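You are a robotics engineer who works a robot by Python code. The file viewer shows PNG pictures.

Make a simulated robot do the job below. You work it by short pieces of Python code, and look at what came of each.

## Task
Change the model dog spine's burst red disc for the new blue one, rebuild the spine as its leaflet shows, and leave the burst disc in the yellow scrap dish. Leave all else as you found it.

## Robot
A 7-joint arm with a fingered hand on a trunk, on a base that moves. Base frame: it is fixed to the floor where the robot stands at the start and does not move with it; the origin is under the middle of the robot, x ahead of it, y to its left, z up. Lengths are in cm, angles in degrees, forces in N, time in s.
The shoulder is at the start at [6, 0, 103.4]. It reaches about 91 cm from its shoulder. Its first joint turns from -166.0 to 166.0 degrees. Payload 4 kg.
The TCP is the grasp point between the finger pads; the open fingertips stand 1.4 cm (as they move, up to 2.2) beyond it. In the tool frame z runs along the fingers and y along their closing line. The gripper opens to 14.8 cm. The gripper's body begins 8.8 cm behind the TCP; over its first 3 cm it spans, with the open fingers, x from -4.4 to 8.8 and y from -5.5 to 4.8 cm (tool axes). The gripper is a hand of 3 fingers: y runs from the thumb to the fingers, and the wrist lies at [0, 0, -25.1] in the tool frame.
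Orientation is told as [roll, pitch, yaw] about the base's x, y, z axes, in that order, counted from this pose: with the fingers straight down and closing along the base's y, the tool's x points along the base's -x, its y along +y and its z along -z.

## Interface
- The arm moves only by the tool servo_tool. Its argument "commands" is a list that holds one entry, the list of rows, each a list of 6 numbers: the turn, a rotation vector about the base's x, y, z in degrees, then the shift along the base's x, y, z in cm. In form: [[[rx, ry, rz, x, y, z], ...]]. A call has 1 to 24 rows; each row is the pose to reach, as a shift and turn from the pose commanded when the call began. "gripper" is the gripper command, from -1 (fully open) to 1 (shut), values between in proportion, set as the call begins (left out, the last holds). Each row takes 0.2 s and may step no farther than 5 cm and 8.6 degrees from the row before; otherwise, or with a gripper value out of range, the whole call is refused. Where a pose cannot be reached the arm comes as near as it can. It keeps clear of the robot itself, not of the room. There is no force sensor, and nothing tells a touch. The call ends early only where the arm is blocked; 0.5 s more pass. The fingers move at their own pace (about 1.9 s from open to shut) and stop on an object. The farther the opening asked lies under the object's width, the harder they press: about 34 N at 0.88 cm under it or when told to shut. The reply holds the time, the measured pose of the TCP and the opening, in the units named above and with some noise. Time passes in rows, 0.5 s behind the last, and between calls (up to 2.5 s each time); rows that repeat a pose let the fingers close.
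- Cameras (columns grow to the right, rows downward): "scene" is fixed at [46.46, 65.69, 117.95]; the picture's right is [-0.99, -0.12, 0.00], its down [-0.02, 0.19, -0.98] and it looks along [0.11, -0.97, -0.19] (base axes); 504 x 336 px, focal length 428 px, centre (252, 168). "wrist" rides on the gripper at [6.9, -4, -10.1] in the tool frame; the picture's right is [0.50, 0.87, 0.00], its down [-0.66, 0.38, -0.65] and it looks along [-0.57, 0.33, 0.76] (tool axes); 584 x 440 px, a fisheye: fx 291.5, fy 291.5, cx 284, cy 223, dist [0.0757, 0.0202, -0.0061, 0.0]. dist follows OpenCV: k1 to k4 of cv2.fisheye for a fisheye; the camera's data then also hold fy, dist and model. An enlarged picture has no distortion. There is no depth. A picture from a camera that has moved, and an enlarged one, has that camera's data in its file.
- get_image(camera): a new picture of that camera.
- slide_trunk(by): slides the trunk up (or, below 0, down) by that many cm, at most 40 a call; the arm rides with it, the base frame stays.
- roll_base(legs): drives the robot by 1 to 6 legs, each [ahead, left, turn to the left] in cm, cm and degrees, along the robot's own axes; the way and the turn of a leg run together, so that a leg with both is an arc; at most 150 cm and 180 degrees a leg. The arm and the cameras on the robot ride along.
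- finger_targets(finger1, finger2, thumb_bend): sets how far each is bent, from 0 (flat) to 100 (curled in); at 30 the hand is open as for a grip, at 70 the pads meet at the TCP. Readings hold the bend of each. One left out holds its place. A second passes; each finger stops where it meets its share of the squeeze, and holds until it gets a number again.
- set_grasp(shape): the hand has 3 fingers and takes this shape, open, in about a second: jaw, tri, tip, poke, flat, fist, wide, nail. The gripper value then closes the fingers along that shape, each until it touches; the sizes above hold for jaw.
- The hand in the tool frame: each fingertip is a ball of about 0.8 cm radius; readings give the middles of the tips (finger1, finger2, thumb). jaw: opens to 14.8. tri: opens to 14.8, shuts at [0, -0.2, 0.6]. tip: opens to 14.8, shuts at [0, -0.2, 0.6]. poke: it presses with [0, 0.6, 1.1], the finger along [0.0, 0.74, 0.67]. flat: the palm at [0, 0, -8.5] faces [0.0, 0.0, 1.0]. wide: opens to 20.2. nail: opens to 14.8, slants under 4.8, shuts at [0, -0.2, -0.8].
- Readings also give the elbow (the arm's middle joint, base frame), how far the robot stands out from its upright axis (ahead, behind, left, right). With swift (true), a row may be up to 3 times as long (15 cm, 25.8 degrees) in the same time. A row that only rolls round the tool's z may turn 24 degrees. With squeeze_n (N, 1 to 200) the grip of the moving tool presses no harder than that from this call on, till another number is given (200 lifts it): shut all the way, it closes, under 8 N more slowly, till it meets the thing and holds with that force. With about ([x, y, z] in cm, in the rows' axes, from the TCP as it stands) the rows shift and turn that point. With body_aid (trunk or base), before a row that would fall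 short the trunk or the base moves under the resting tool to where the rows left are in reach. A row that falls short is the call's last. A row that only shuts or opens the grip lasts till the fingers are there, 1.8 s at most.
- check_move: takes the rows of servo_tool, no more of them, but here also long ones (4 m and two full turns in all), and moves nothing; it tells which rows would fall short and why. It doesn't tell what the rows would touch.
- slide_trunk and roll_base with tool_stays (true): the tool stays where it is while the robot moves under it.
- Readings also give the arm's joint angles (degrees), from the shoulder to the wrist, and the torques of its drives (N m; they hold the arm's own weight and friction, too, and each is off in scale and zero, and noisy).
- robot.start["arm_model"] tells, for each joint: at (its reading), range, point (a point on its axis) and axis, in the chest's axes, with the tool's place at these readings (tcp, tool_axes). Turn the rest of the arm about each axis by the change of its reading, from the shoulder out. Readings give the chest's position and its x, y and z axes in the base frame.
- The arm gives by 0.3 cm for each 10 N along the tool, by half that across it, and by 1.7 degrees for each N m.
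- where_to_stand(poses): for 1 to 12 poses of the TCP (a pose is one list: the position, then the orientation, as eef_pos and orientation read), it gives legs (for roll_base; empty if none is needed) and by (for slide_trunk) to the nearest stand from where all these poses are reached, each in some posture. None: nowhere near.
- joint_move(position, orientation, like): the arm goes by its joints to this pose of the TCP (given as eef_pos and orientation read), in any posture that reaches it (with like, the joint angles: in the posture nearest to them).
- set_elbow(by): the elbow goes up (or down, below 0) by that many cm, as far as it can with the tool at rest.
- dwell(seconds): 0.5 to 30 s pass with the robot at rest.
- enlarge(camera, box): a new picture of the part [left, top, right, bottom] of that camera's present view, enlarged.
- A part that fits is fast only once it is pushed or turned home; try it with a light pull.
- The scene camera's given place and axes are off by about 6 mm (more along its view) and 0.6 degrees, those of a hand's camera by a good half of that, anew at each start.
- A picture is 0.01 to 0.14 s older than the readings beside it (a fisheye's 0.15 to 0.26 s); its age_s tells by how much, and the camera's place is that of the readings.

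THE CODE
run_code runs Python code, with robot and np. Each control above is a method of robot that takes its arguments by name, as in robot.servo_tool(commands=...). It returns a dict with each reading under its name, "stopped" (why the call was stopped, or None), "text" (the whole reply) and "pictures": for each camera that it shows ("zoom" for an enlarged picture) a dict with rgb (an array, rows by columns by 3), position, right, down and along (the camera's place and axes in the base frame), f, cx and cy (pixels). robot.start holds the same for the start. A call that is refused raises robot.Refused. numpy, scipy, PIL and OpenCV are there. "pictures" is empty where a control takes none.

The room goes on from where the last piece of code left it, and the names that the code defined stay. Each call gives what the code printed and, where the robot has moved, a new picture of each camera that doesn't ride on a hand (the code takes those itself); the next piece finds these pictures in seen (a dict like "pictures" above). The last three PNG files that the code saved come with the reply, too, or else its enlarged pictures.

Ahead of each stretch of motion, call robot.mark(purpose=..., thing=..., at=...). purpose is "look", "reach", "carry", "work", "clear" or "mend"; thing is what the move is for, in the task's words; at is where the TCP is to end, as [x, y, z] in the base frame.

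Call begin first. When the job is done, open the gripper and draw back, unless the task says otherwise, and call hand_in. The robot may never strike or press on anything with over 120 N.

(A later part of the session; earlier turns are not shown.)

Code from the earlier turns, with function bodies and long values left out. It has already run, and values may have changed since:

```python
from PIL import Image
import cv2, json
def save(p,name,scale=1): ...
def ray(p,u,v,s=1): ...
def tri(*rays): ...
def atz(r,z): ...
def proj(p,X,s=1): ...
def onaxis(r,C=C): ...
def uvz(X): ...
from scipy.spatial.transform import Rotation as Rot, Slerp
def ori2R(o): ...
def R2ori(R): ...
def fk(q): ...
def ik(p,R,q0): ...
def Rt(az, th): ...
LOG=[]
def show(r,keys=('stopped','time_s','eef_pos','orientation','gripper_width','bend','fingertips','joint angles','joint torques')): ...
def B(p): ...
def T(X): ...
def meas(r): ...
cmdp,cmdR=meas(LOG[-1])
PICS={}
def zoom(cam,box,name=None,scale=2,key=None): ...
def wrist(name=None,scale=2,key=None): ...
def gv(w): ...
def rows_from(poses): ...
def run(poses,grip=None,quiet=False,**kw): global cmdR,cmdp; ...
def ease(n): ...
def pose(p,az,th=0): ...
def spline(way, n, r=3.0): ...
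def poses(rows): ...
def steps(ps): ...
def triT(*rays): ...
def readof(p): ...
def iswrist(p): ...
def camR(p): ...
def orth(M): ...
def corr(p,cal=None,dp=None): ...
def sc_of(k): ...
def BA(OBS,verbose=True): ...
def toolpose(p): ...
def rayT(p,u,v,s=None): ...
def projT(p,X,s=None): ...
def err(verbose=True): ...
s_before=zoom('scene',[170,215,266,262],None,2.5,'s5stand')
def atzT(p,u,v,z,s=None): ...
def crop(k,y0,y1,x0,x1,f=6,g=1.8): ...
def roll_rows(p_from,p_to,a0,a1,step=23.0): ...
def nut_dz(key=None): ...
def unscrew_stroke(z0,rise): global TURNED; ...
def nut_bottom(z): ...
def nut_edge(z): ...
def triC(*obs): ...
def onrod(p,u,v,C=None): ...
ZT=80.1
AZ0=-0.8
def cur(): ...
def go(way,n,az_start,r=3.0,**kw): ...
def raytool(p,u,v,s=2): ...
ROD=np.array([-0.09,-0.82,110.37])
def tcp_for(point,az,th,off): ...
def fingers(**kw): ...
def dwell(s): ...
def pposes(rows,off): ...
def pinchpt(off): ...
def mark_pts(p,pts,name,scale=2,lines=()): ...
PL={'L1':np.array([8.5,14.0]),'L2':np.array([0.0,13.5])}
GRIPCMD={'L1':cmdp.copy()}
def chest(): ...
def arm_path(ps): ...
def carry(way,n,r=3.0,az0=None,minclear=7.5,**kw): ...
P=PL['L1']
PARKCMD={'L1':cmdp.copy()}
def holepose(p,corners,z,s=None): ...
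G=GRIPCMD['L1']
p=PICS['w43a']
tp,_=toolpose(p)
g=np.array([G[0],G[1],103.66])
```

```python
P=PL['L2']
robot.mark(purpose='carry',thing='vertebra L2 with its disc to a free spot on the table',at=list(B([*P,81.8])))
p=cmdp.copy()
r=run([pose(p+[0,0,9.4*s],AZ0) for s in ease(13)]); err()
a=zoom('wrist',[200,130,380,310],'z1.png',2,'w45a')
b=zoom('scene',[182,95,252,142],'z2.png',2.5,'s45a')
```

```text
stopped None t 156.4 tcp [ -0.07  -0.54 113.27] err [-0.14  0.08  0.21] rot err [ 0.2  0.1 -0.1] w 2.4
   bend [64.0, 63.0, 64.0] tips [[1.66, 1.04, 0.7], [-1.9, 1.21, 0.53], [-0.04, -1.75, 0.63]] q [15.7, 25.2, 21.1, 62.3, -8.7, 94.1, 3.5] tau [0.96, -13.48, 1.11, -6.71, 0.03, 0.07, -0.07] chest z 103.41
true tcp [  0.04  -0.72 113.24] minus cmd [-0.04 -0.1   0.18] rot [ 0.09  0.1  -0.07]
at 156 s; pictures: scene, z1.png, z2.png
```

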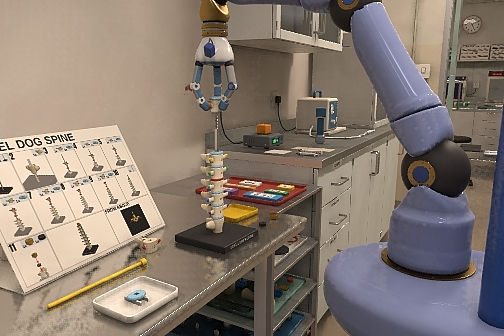

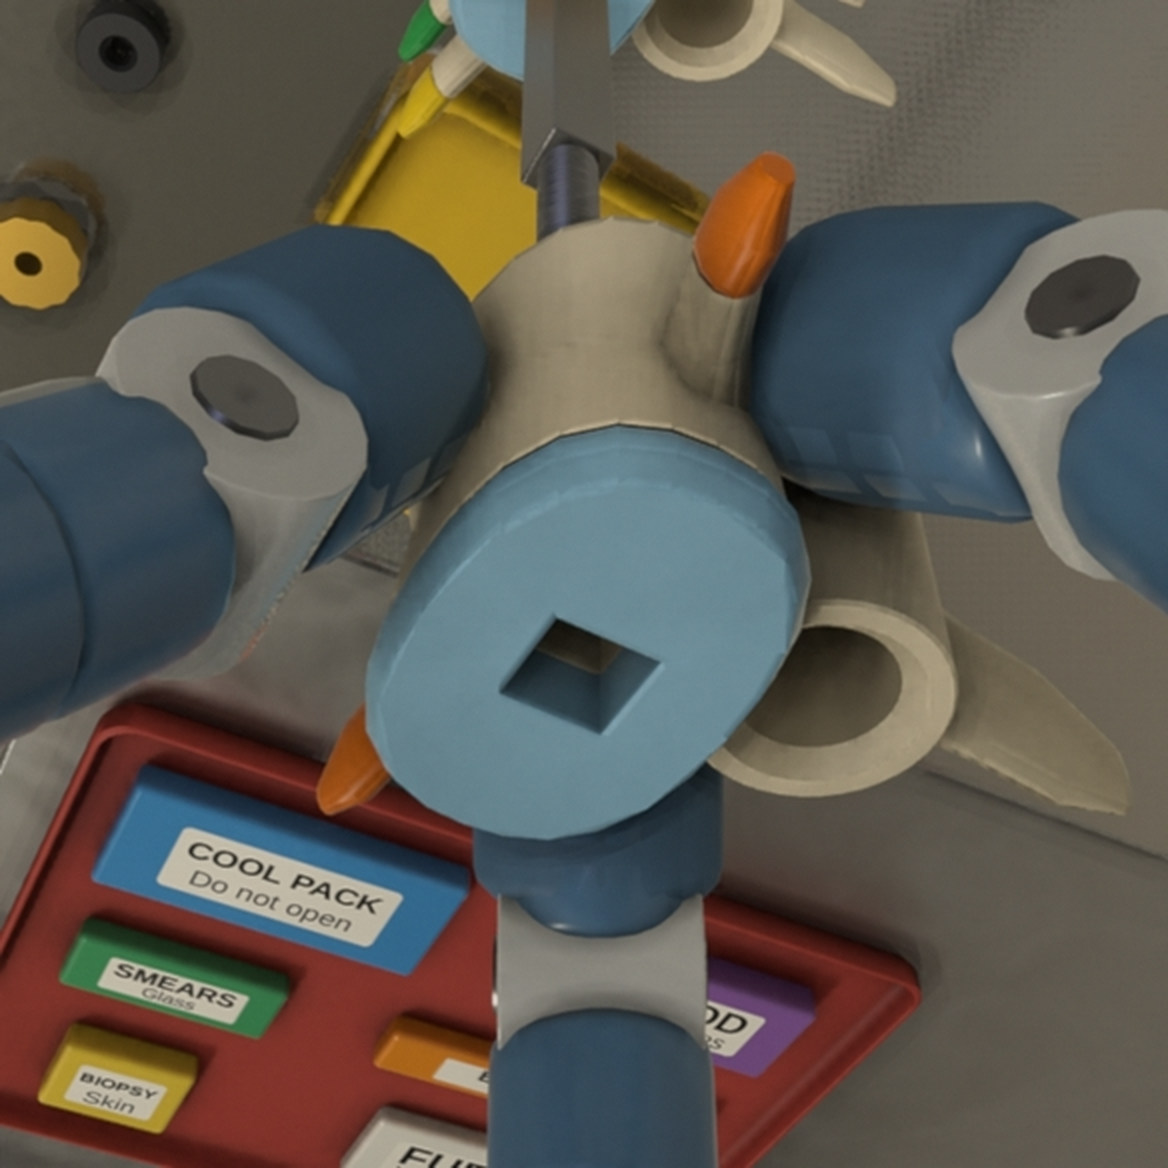

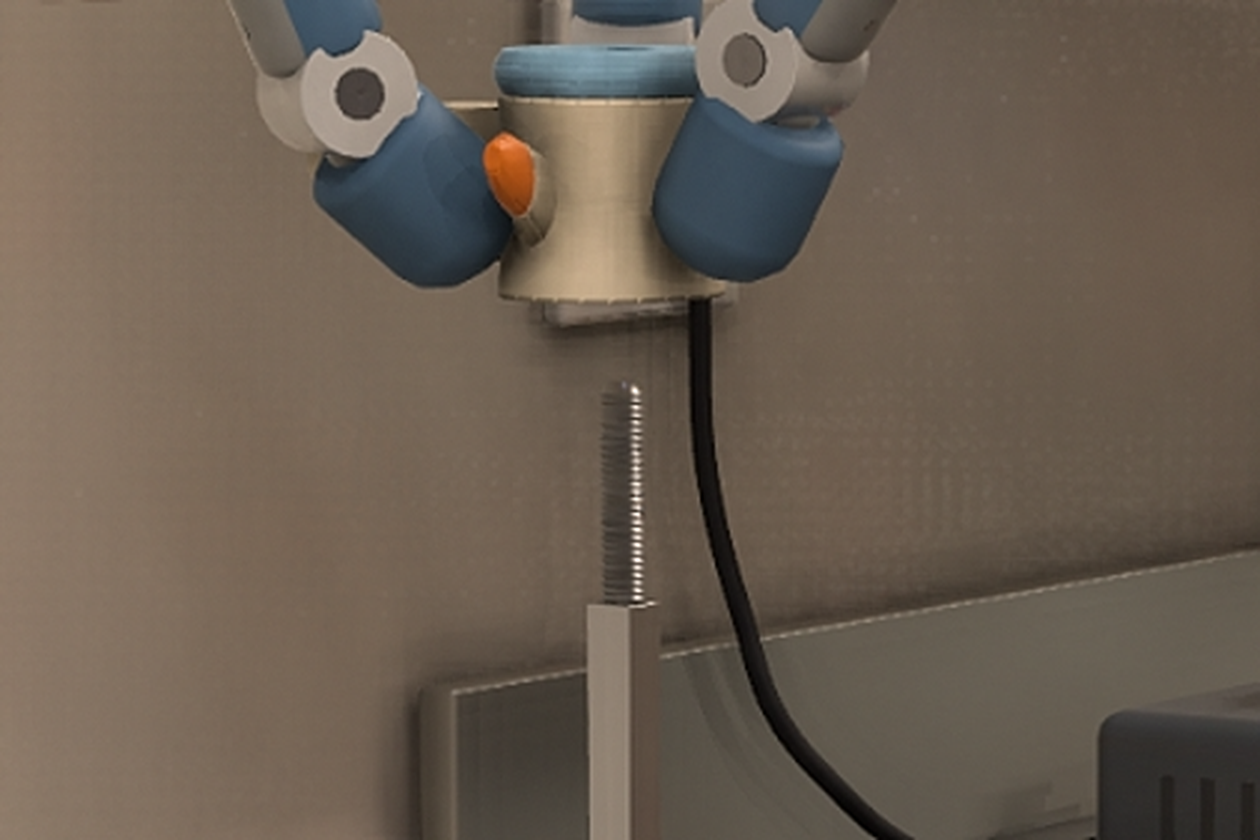

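```python
r=carry([[0,1,114,AZ0,0],[0,12.5,111,AZ0,0],[*P,97,AZ0,0],[*P,82.3,AZ0,0]],22,r=[1.5,5,6]); e,_=err()
a=zoom('wrist',[200,130,380,310],'z1.png',2,'w46a')
b=zoom('scene',[135,225,205,272],'z2.png',2.5,'s46a')
```

```text
steps (np.float64(2.52), np.float64(0.0)) clear 12.1 q end [  0.  41.  19.  94. -17.  48.  27.] every row is in reach
stopped None t 161.2 tcp [-0.07 13.42 82.34] err [-0.07 -0.08  0.04] rot err [ 0.2  0.1 -0.1] w 2.47
   bend [64.0, 63.0, 64.0] tips [[1.66, 1.04, 0.7], [-1.95, 1.03, 0.47], [0.01, -1.82, 0.63]] q [0.2, 41.1, 19.1, 93.7, -16.6, 48.1, 26.4] tau [0.33, -16.68, 1.83, -5.17, 0.01, -0.08, 0.01] chest z 103.3
true tcp [-0.11 13.36 82.43] minus cmd [-0.11 -0.14  0.13] rot [-0.02  0.14 -0.06]
at 161 s; pictures: scene, z1.png, z2.png
```

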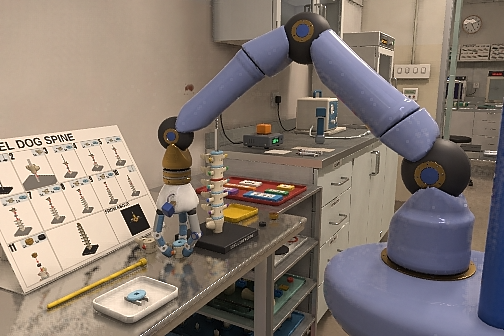

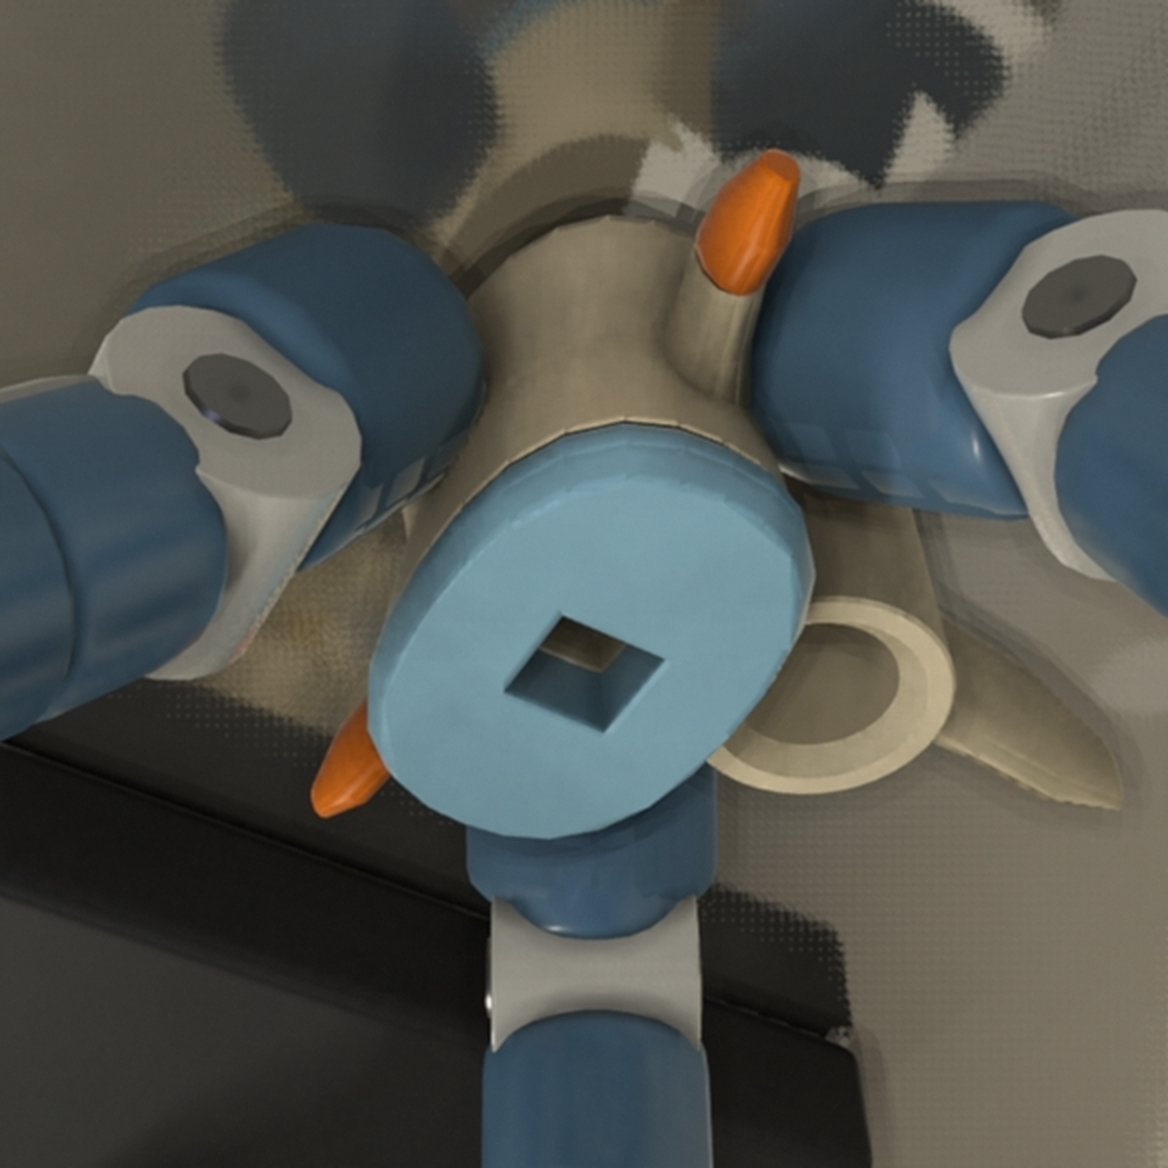

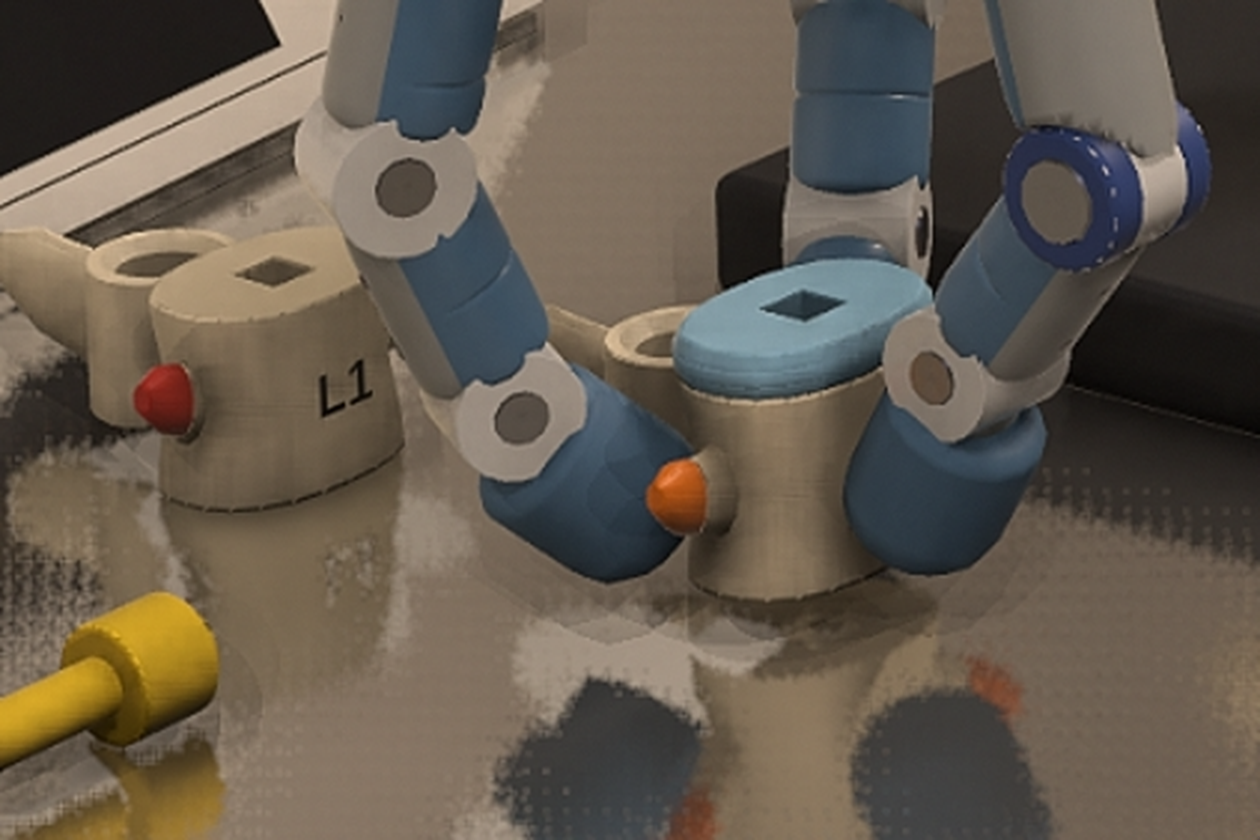

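```python
p=cmdp.copy()
r=run([pose(p-[0,0,h],AZ0) for h in (0.3,0.52,0.65,0.7)]); err()
PARKCMD['L2']=cmdp.copy()
b=zoom('scene',[135,225,205,272],'z3.png',2.5,'s47a')
robot.mark(purpose='clear',thing='vertebra L2',at=list(B([*P,87])))
p=cmdp.copy()
r=run([pose(p,AZ0)]*3+[pose(p+[0,0,h],AZ0) for h in (0.8,2.6,5)],grip=gv(4.6)); err()
a=zoom('wrist',[200,80,380,260],'z1.png',2,'w48a')
```

```text
stopped None t 162.3 tcp [-0.07 13.47 81.82] err [-0.07 -0.03  0.22] rot err [ 0.2 -0.  -0.1] w 2.47
   bend [64.0, 63.0, 64.0] tips [[1.66, 1.04, 0.7], [-1.88, 1.09, 0.46], [0.01, -1.82, 0.63]] q [1.0, 41.9, 20.3, 93.9, -18.1, 47.5, 27.4] tau [0.62, -15.38, 1.74, -4.31, 0.07, 0.04, -0.04] chest z 103.32
true tcp [-0.11 13.23 81.89] minus cmd [-0.11 -0.27  0.29] rot [ 0.19  0.13 -0.03]
stopped None t 165.0 tcp [ 0.06 13.34 86.76] err [ 0.06 -0.16  0.16] rot err [ 0.2 -0.  -0.1] w 4.61
   bend [58.0, 57.0, 57.0] tips [[2.73, 1.54, 0.54], [-2.64, 1.64, 0.6], [0.04, -3.08, 0.6]] q [2.0, 37.3, 21.6, 92.0, -15.9, 53.7, 25.6] tau [0.36, -15.37, 1.7, -5.9, 0.0, 0.07, -0.07] chest z 103.32
true tcp [ 0.13 13.13 86.82] minus cmd [ 0.13 -0.37  0.22] rot [ 0.2   0.04 -0.07]
at 165 s; pictures: scene, z3.png, z1.png
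```

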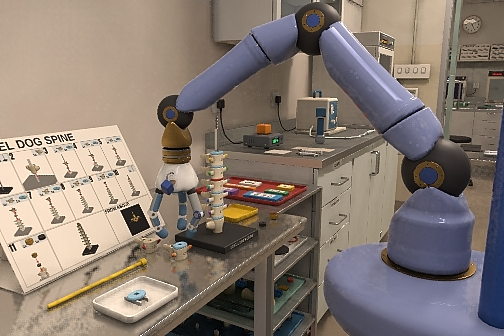

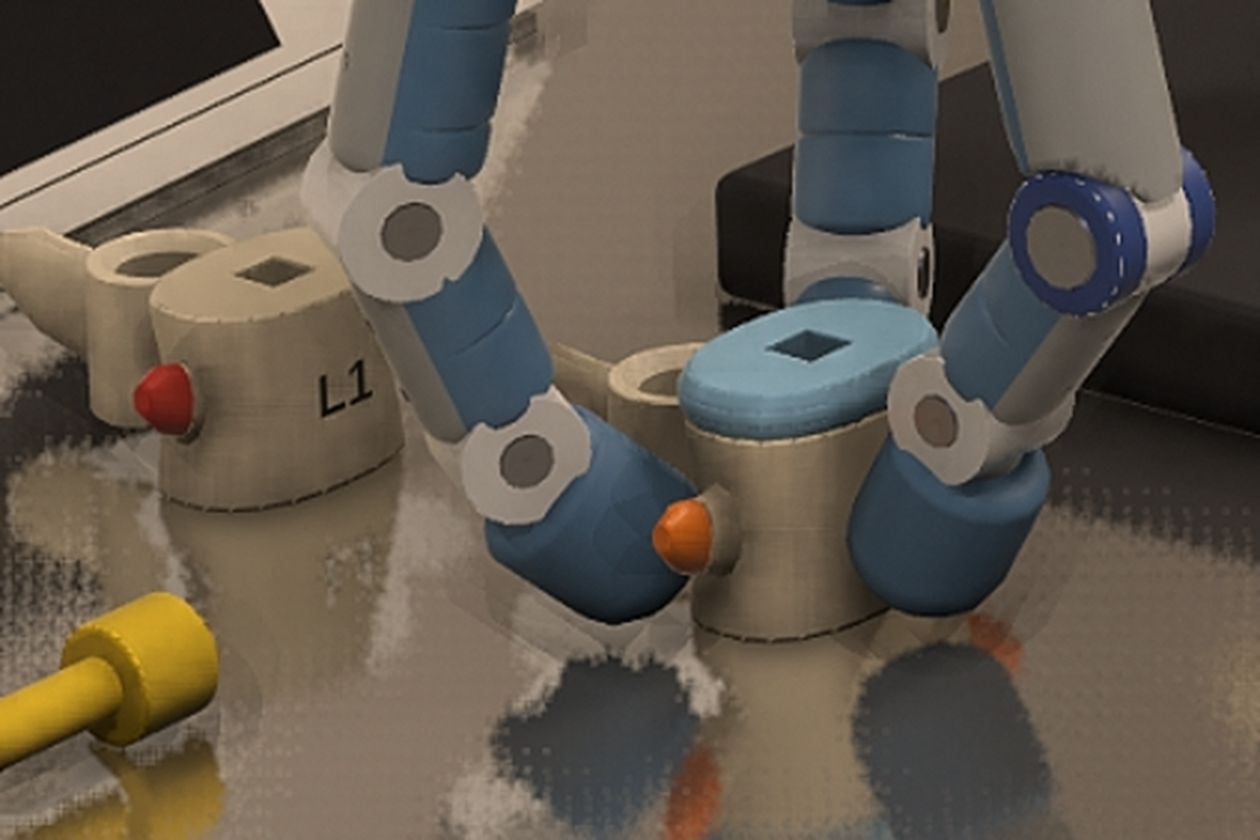

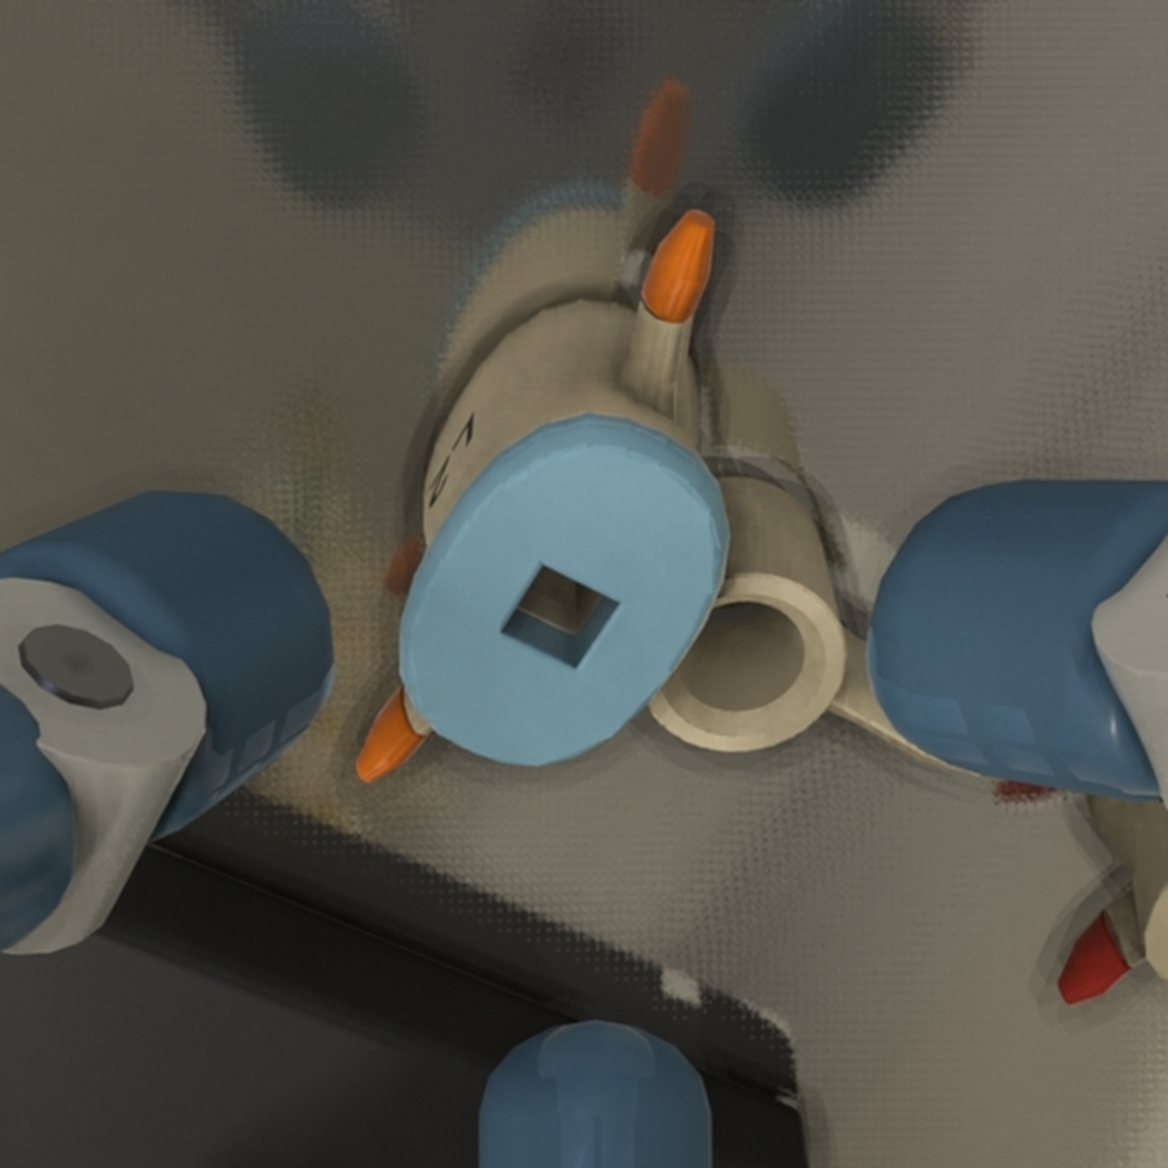

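```python
print('L2 disc',holepose(PICS['w48a'],[(543,563),(620,604),(577,667),(501,630)],ZT+3.18),toolpose(PICS['w48a'])[0])
TN=38; OFFN=np.array([0,0.93,0.68])
NECK=ROD[:2]+1.42*np.array([np.cos(np.radians(AZ0)),np.sin(np.radians(AZ0))])
g3=tcp_for([*NECK,100.15],AZ0,TN,OFFN); print(g3)
robot.mark(purpose='reach',thing='vertebra L3 with its disc',at=list(B(g3)))
r=carry([[-0.5,14,94,AZ0,4],[-2,15.5,108,AZ0,20]],11,r=5)
r=robot.set_grasp(shape='wide'); LOG.append(r); print(r['bend'],r['fingertips'],r['time_s'])
r=fingers(finger1=55,finger2=55)
```

```text
L2 disc (array([-0.19, 13.13, 83.28]), np.float64(-1.136739149321986), np.float64(0.7803701494056422)) [ 0.13 13.13 86.82]
[  0.18  -0.82 100.11]
steps (np.float64(2.61), np.float64(2.85)) clear 14.1 q end [  2.   9.  25.  96. -13.  58.  28.] every row is in reach
stopped None t 167.5 tcp [ -2.2   15.49 108.09] err [-0.2  -0.01  0.09] rot err [-0.1 -0.1  0. ] w 4.61
   bend [58.0, 57.0, 57.0] tips [[2.73, 1.54, 0.54], [-2.64, 1.64, 0.6], [0.04, -3.08, 0.6]] q [1.1, 8.9, 23.8, 96.1, -13.3, 57.8, 27.7] tau [0.4, -9.82, 0.79, -6.97, -0.12, -0.31, 0.02] chest z 103.32
[6.0, 6.0, 32.0] [[9.42, 5.41, -1.07], [-9.34, 5.36, -1.07], [-0.01, -10.46, -0.78]] 168.4
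t 169.7 bend [23.0, 23.0, 0.0] tips [[7.77, 4.51, 0.19], [-7.84, 4.54, 0.18], [-0.02, -10.96, -1.38]] stopped None
at 170 s; pictures: scene
```

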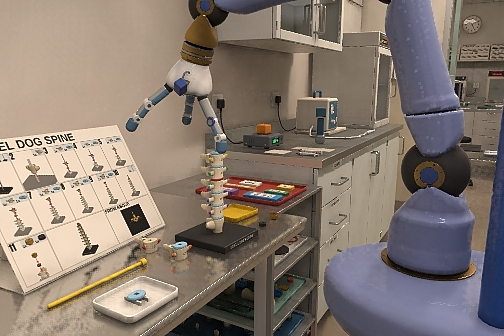

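```python
E=np.array([-0.08,-0.22,0.2])
g=g3-E
r=carry([[-1,11,114,AZ0,32],[g[0],g[1],114.5,AZ0,TN],[g[0],g[1],104.5,AZ0,TN]],18,r=[3,3],minclear=3); err()
a=zoom('wrist',[190,90,390,290],'z1.png',2,'w49a')
b=zoom('scene',[165,85,300,175],'z2.png',2.5,'s49a')
```

```text
steps (np.float64(2.13), np.float64(2.41)) clear 5.3 q end [ 13.   1.   9. 119.   5.  23.  -7.] every row is in reach
stopped None t 173.8 tcp [  0.15  -0.58 104.69] err [-0.11  0.02  0.19] rot err [ 0. -0. -0.] w 12.97
   bend [45.0, 46.0, 0.0] tips [[4.53, 2.48, 1.22], [-4.4, 2.52, 1.23], [-0.02, -10.96, -1.38]] q [12.4, 0.3, 8.6, 118.8, 5.2, 23.0, -7.4] tau [0.08, -8.0, 0.41, -7.14, 0.02, -0.68, 0.02] chest z 103.32
true tcp [  0.34  -0.82 104.72] minus cmd [ 0.08 -0.22  0.22] rot [0.06 0.03 0.03]
at 174 s; pictures: scene, z1.png, z2.png
```

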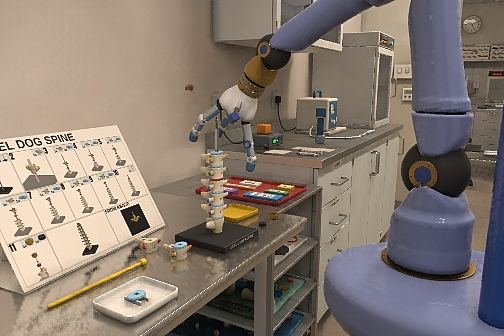

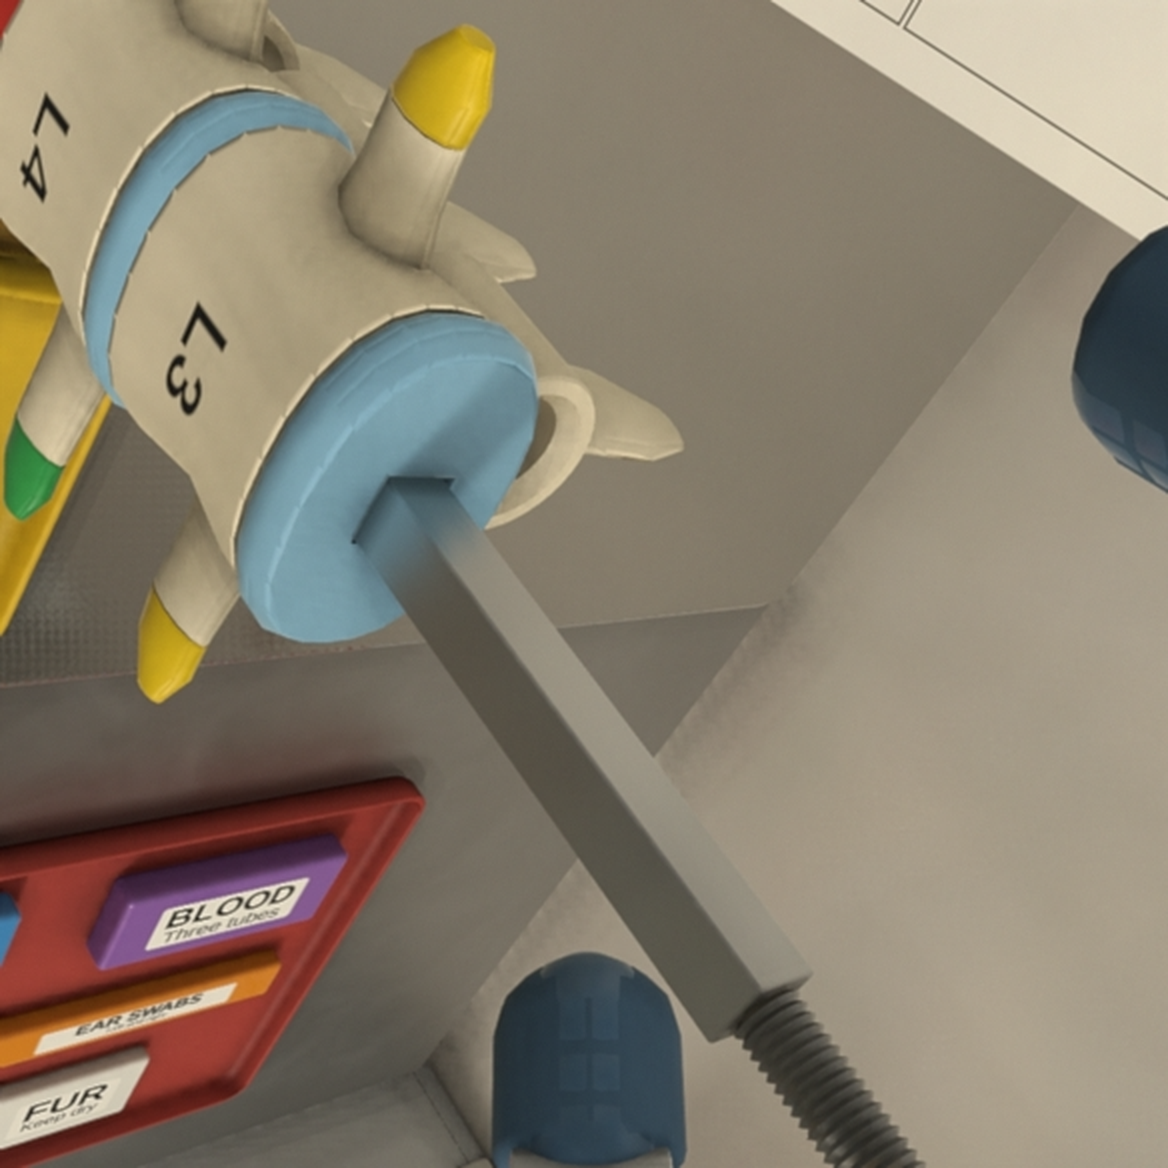

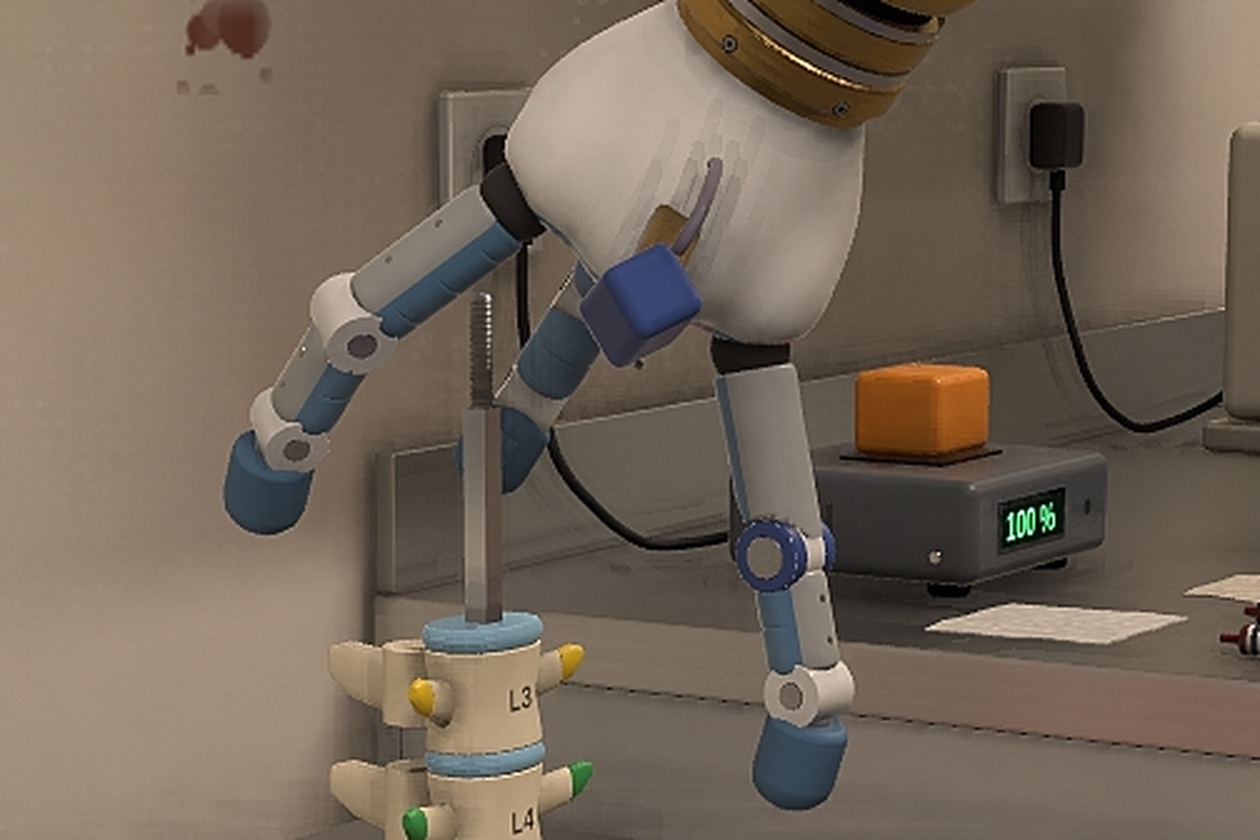

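```python
RZ=Rot.from_rotvec([0,0,np.radians(AZ0)]).as_matrix()
def rodpt(du,dv,z): return np.r_[ROD[:2],0]+RZ@np.array([du,dv,z])
def locate(p,obs,s=2):
    # tool position in the rod's frame from known points, camera orientation as given
    rays=[(np.array(X,float),-rayT(p,u,v,s)[1]) for X,(u,v) in obs]
    c,e=tri(*rays); tp,_=toolpose(p); o=rayT(p,300,300,s)[0]
    return tp+(c-o),e
h=0.345
obs=[(rodpt(-h,-h,107.44),(712,1041)),(rodpt(-h,h,107.44),(766,992)),(rodpt(h,h,107.44),(811,976)),(rodpt(-.385,-.385,102.0),(353,543)),(rodpt(-.385,.385,102.0),(389,477)),(rodpt(.385,.385,102.0),(455,479))]
tp,e=locate(PICS['w49a'],obs); print(tp,e,toolpose(PICS['w49a'])[0],cmdp)
```

```text
[  0.24  -0.79 104.73] [0.02 0.02 0.06 0.03 0.01 0.01] [  0.34  -0.82 104.72] [  0.26  -0.6  104.5 ]
at 174 s; pictures: none, as the robot has not moved
```

```python
g=cmdp+[-0.09,-0.02,-4.52]
r=go([[*g,AZ0,TN]],7,AZ0,squeeze_n=12); err()
r=fingers(finger1=74,finger2=74)
a=zoom('wrist',[200,130,380,310],'z1.png',2,'w50a')
b=zoom('scene',[182,128,252,175],'z2.png',2.5,'s50a')
```

```text
steps (np.float64(0.87), 0)
stopped None t 175.6 tcp [  0.21  -0.57 100.19] err [0.04 0.05 0.21] rot err [-0.1  0.1 -0. ] w 11.93
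   bend [54.0, 54.0, 0.0] tips [[3.23, 1.94, 0.73], [-3.16, 1.86, 0.69], [-0.02, -10.96, -1.38]] q [12.2, 3.8, 8.6, 123.5, 5.9, 14.9, -8.6] tau [0.11, -8.45, 0.3, -6.13, -0.02, -0.71, 0.03] chest z 103.32
true tcp [  0.18  -0.84 100.3 ] minus cmd [ 0.01 -0.21  0.32] rot [0.04 0.03 0.01]
t 176.9 bend [64.0, 64.0, 0.0] tips [[1.59, 0.95, 0.74], [-1.69, 0.9, 0.6], [-0.02, -10.96, -1.38]] stopped None
at 177 s; pictures: scene, z1.png, z2.png
```

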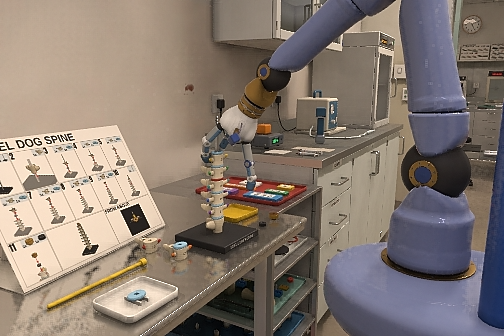

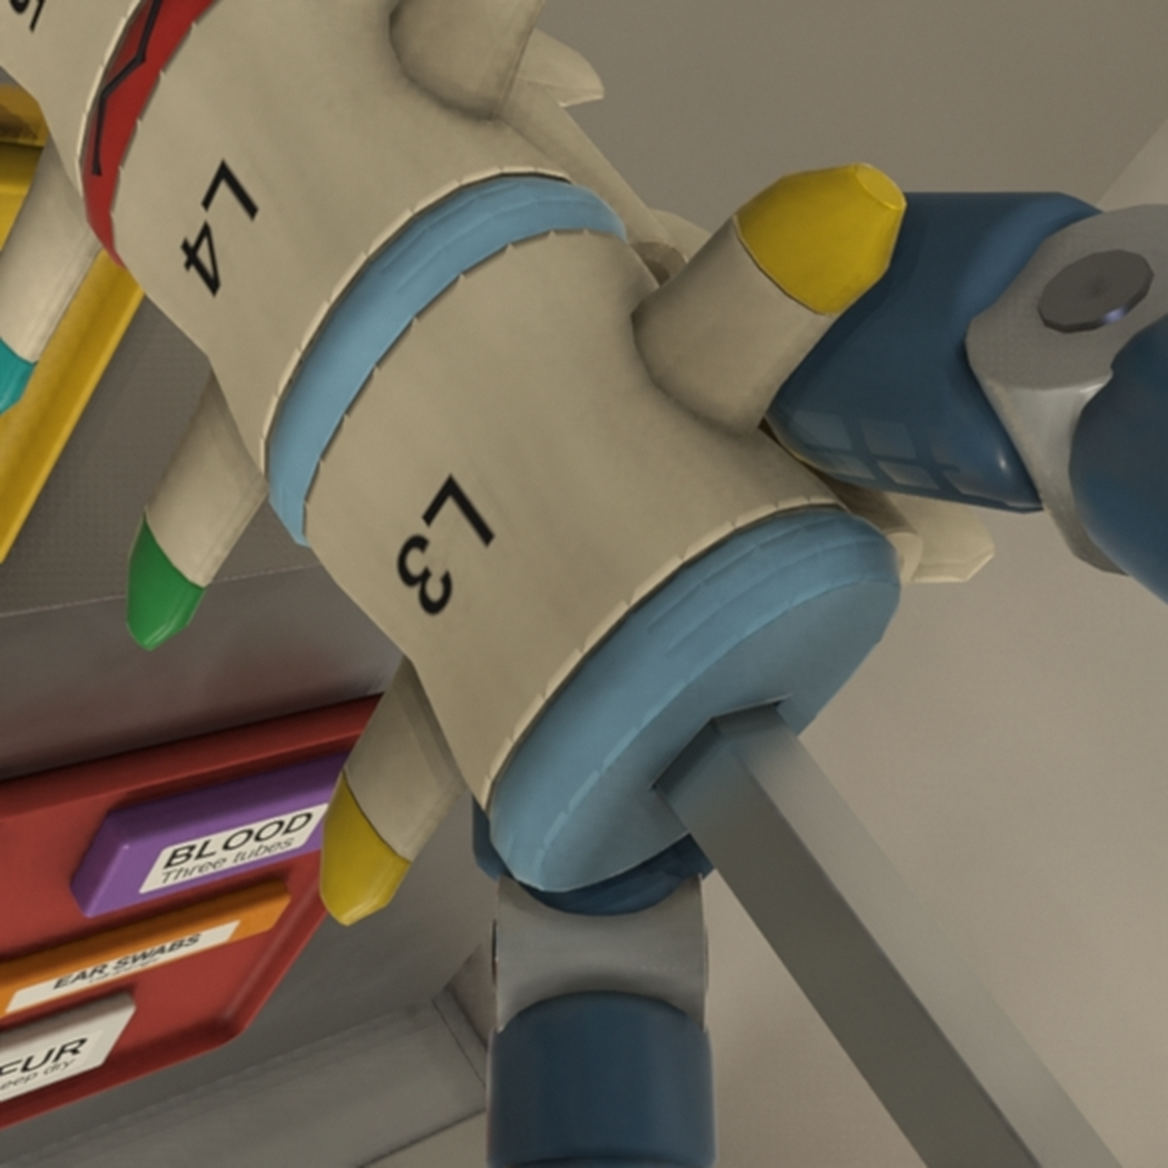

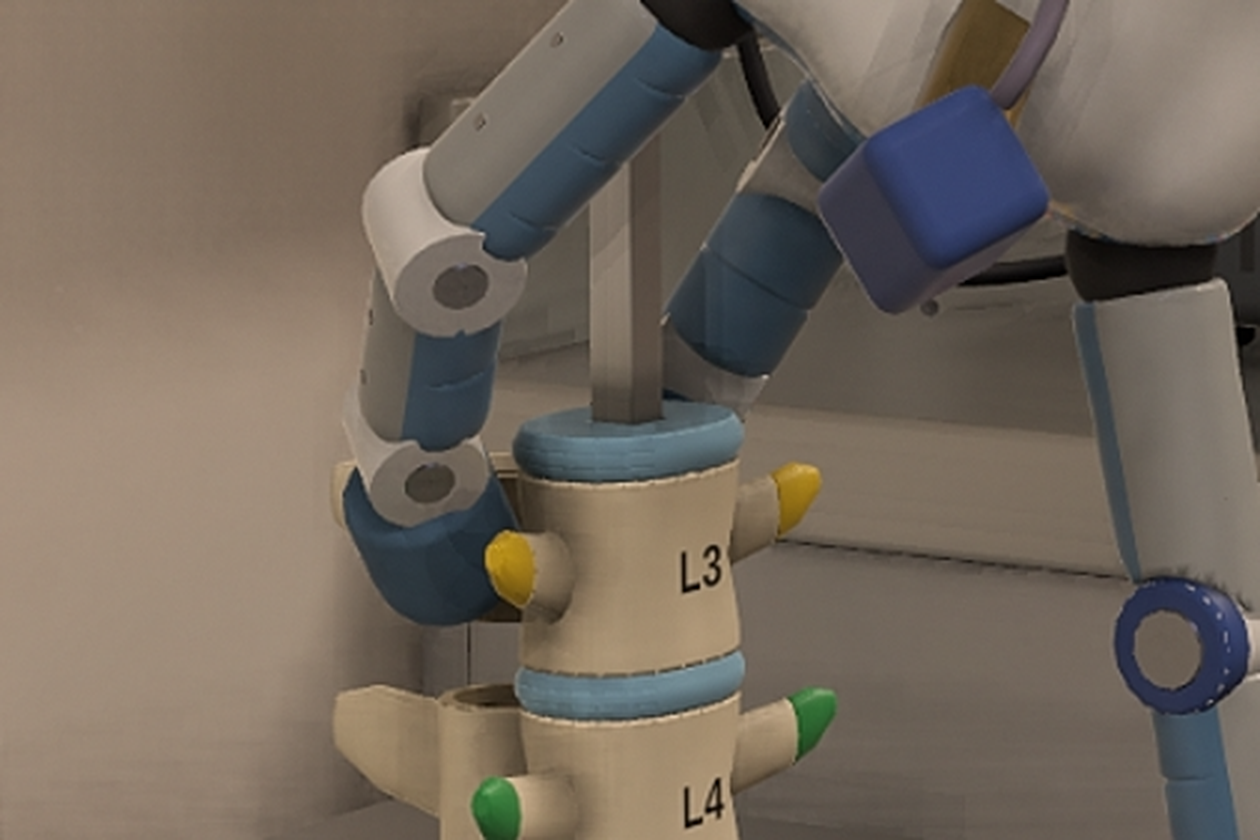

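```python
GRIPCMD['L3p']=cmdp.copy()
PL['L3']=np.array([-7.0,21.3]); PL['L4']=np.array([-7.4,11.8])
robot.mark(purpose='carry',thing='vertebra L3 with its disc to a free spot on the table',at=list(B([*PL['L3'],81.5])))
p=cmdp.copy()
r=run([pose(p+[0,0,10.3*s],AZ0,TN) for s in ease(15)]); err()
a=zoom('wrist',[200,130,380,310],'z1.png',2,'w51a')
b=zoom('scene',[182,100,252,147],'z2.png',2.5,'s51a')
```

```text
stopped None t 180.2 tcp [  0.02  -0.57 110.46] err [-0.14  0.05  0.18] rot err [0.1 0.1 0. ] w 10.28
   bend [69.0, 69.0, 0.0] tips [[1.05, 0.59, 0.33], [-0.97, 0.61, 0.42], [-0.02, -10.96, -1.38]] q [12.1, -2.8, 7.9, 111.4, 4.7, 33.6, -6.6] tau [0.5, -7.46, 0.19, -7.22, 0.07, -0.63, -0.03] chest z 103.32
true tcp [  0.24  -0.76 110.58] minus cmd [ 0.08 -0.13  0.3 ] rot [ 0.05  0.07 -0.  ]
at 180 s; pictures: scene, z1.png, z2.png
```

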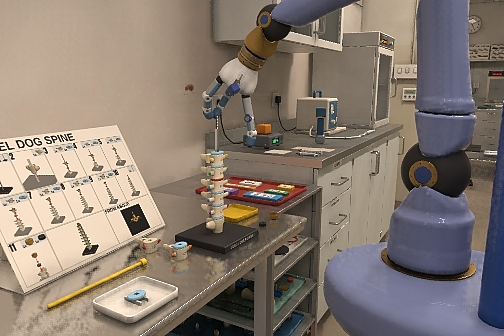

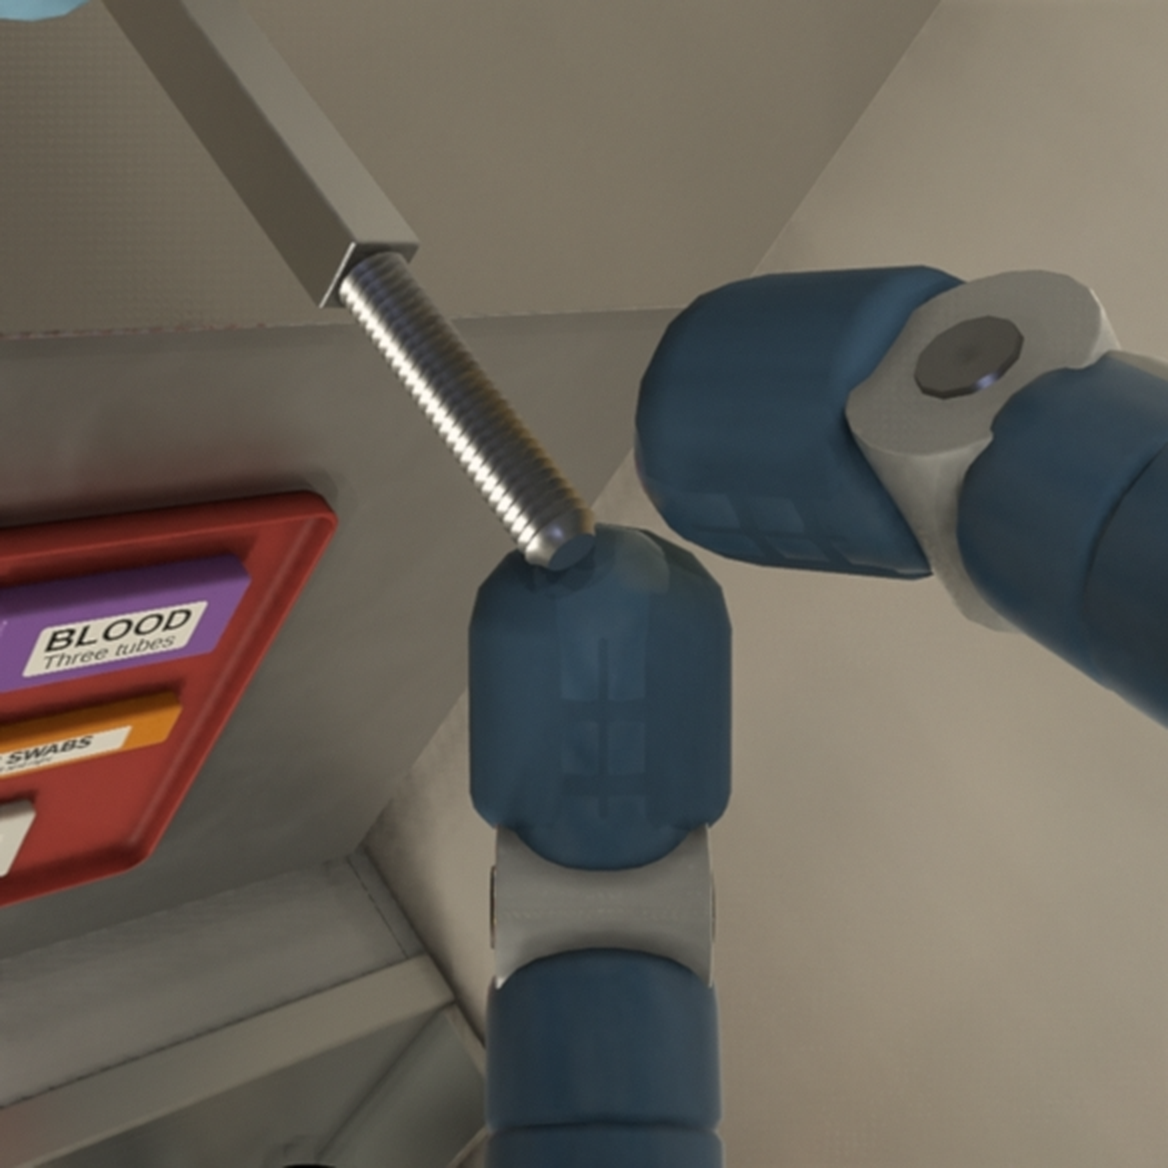

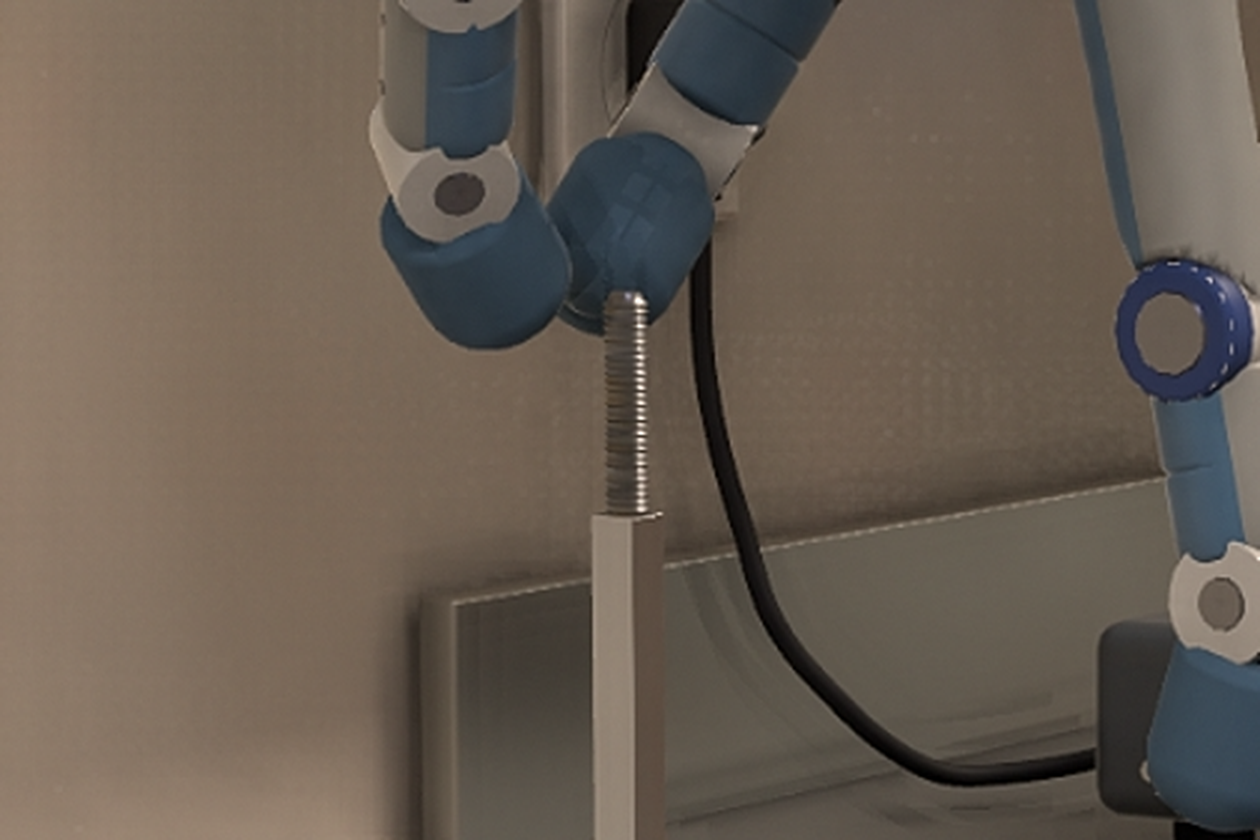

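```python
b=zoom('scene',[182,128,252,175],'z2.png',2.5,'s52a')
s_after=zoom('scene',[170,215,266,262],None,2.5,'s52stand')
Image.fromarray(np.vstack([s_before['rgb'],s_after['rgb']])).resize((1008,1344)).save('z3.png')
def shift_of(a,b,box):
    x0,y0,x1,y1=box; A=cv2.cvtColor(a['rgb'],cv2.COLOR_RGB2GRAY).astype(np.float32); Bm=cv2.cvtColor(b['rgb'],cv2.COLOR_RGB2GRAY).astype(np.float32)
    M=np.array([[1,0,x0],[0,1,y0]],np.float32)
    cc,M=cv2.findTransformECC(A[y0:y1,x0:x1],Bm,M,cv2.MOTION_TRANSLATION,(cv2.TERM_CRITERIA_EPS|cv2.TERM_CRITERIA_COUNT,100,1e-5),None,3)
    return round(cc,3),M[:,2]-[x0,y0]
for box in [(260,195,320,260),(330,150,440,215),(440,105,480,165),(215,110,290,150)]: print(box,shift_of(s_before,s_after,box))
r=LOG[-1]; print(r['text'])
```

```text
(260, 195, 320, 260) (0.992, array([1.34, 0.41]))
(330, 150, 440, 215) (0.982, array([1.61, 0.12]))
(440, 105, 480, 165) (0.856, array([0.73, 0.7 ]))
(215, 110, 290, 150) (0.997, array([1.79, 0.37]))
time_s: 180.2
eef_pos: [66.28, -34.43, 110.46]
orientation: [37.9, 0.1, -115.7]
gripper_width: 10.28
shape: fingers
bend: [69.0, 69.0, 0.0]
fingertips: [[1.05, 0.59, 0.33], [-0.97, 0.61, 0.42], [-0.02, -10.96, -1.38]]
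joint angles: [12.1, -2.8, 7.9, 111.4, 4.7, 33.6, -6.6]
joint torques: [0.5, -7.46, 0.19, -7.22, 0.07, -0.63, -0.03]
elbow: [24.6, -12.25, 137.47]
joints allow a turn about the tool's z of: [180.0, -160.0]
trunk travel left (down, up): [-46.9, 12.1]
robot x, y, heading: [17.37, -8.89, -25.3]
stands out: [57.3, 34.8, 34.6, 32.3]
chest position: [17.46, -8.8, 103.32]
chest axes: [[0.9049, -0.4257, -0.0001], [0.4257, 0.9049, 0.0], [0.0001, 0.0, 1.0]]
at 180 s; pictures: z2.png, z3.png
```

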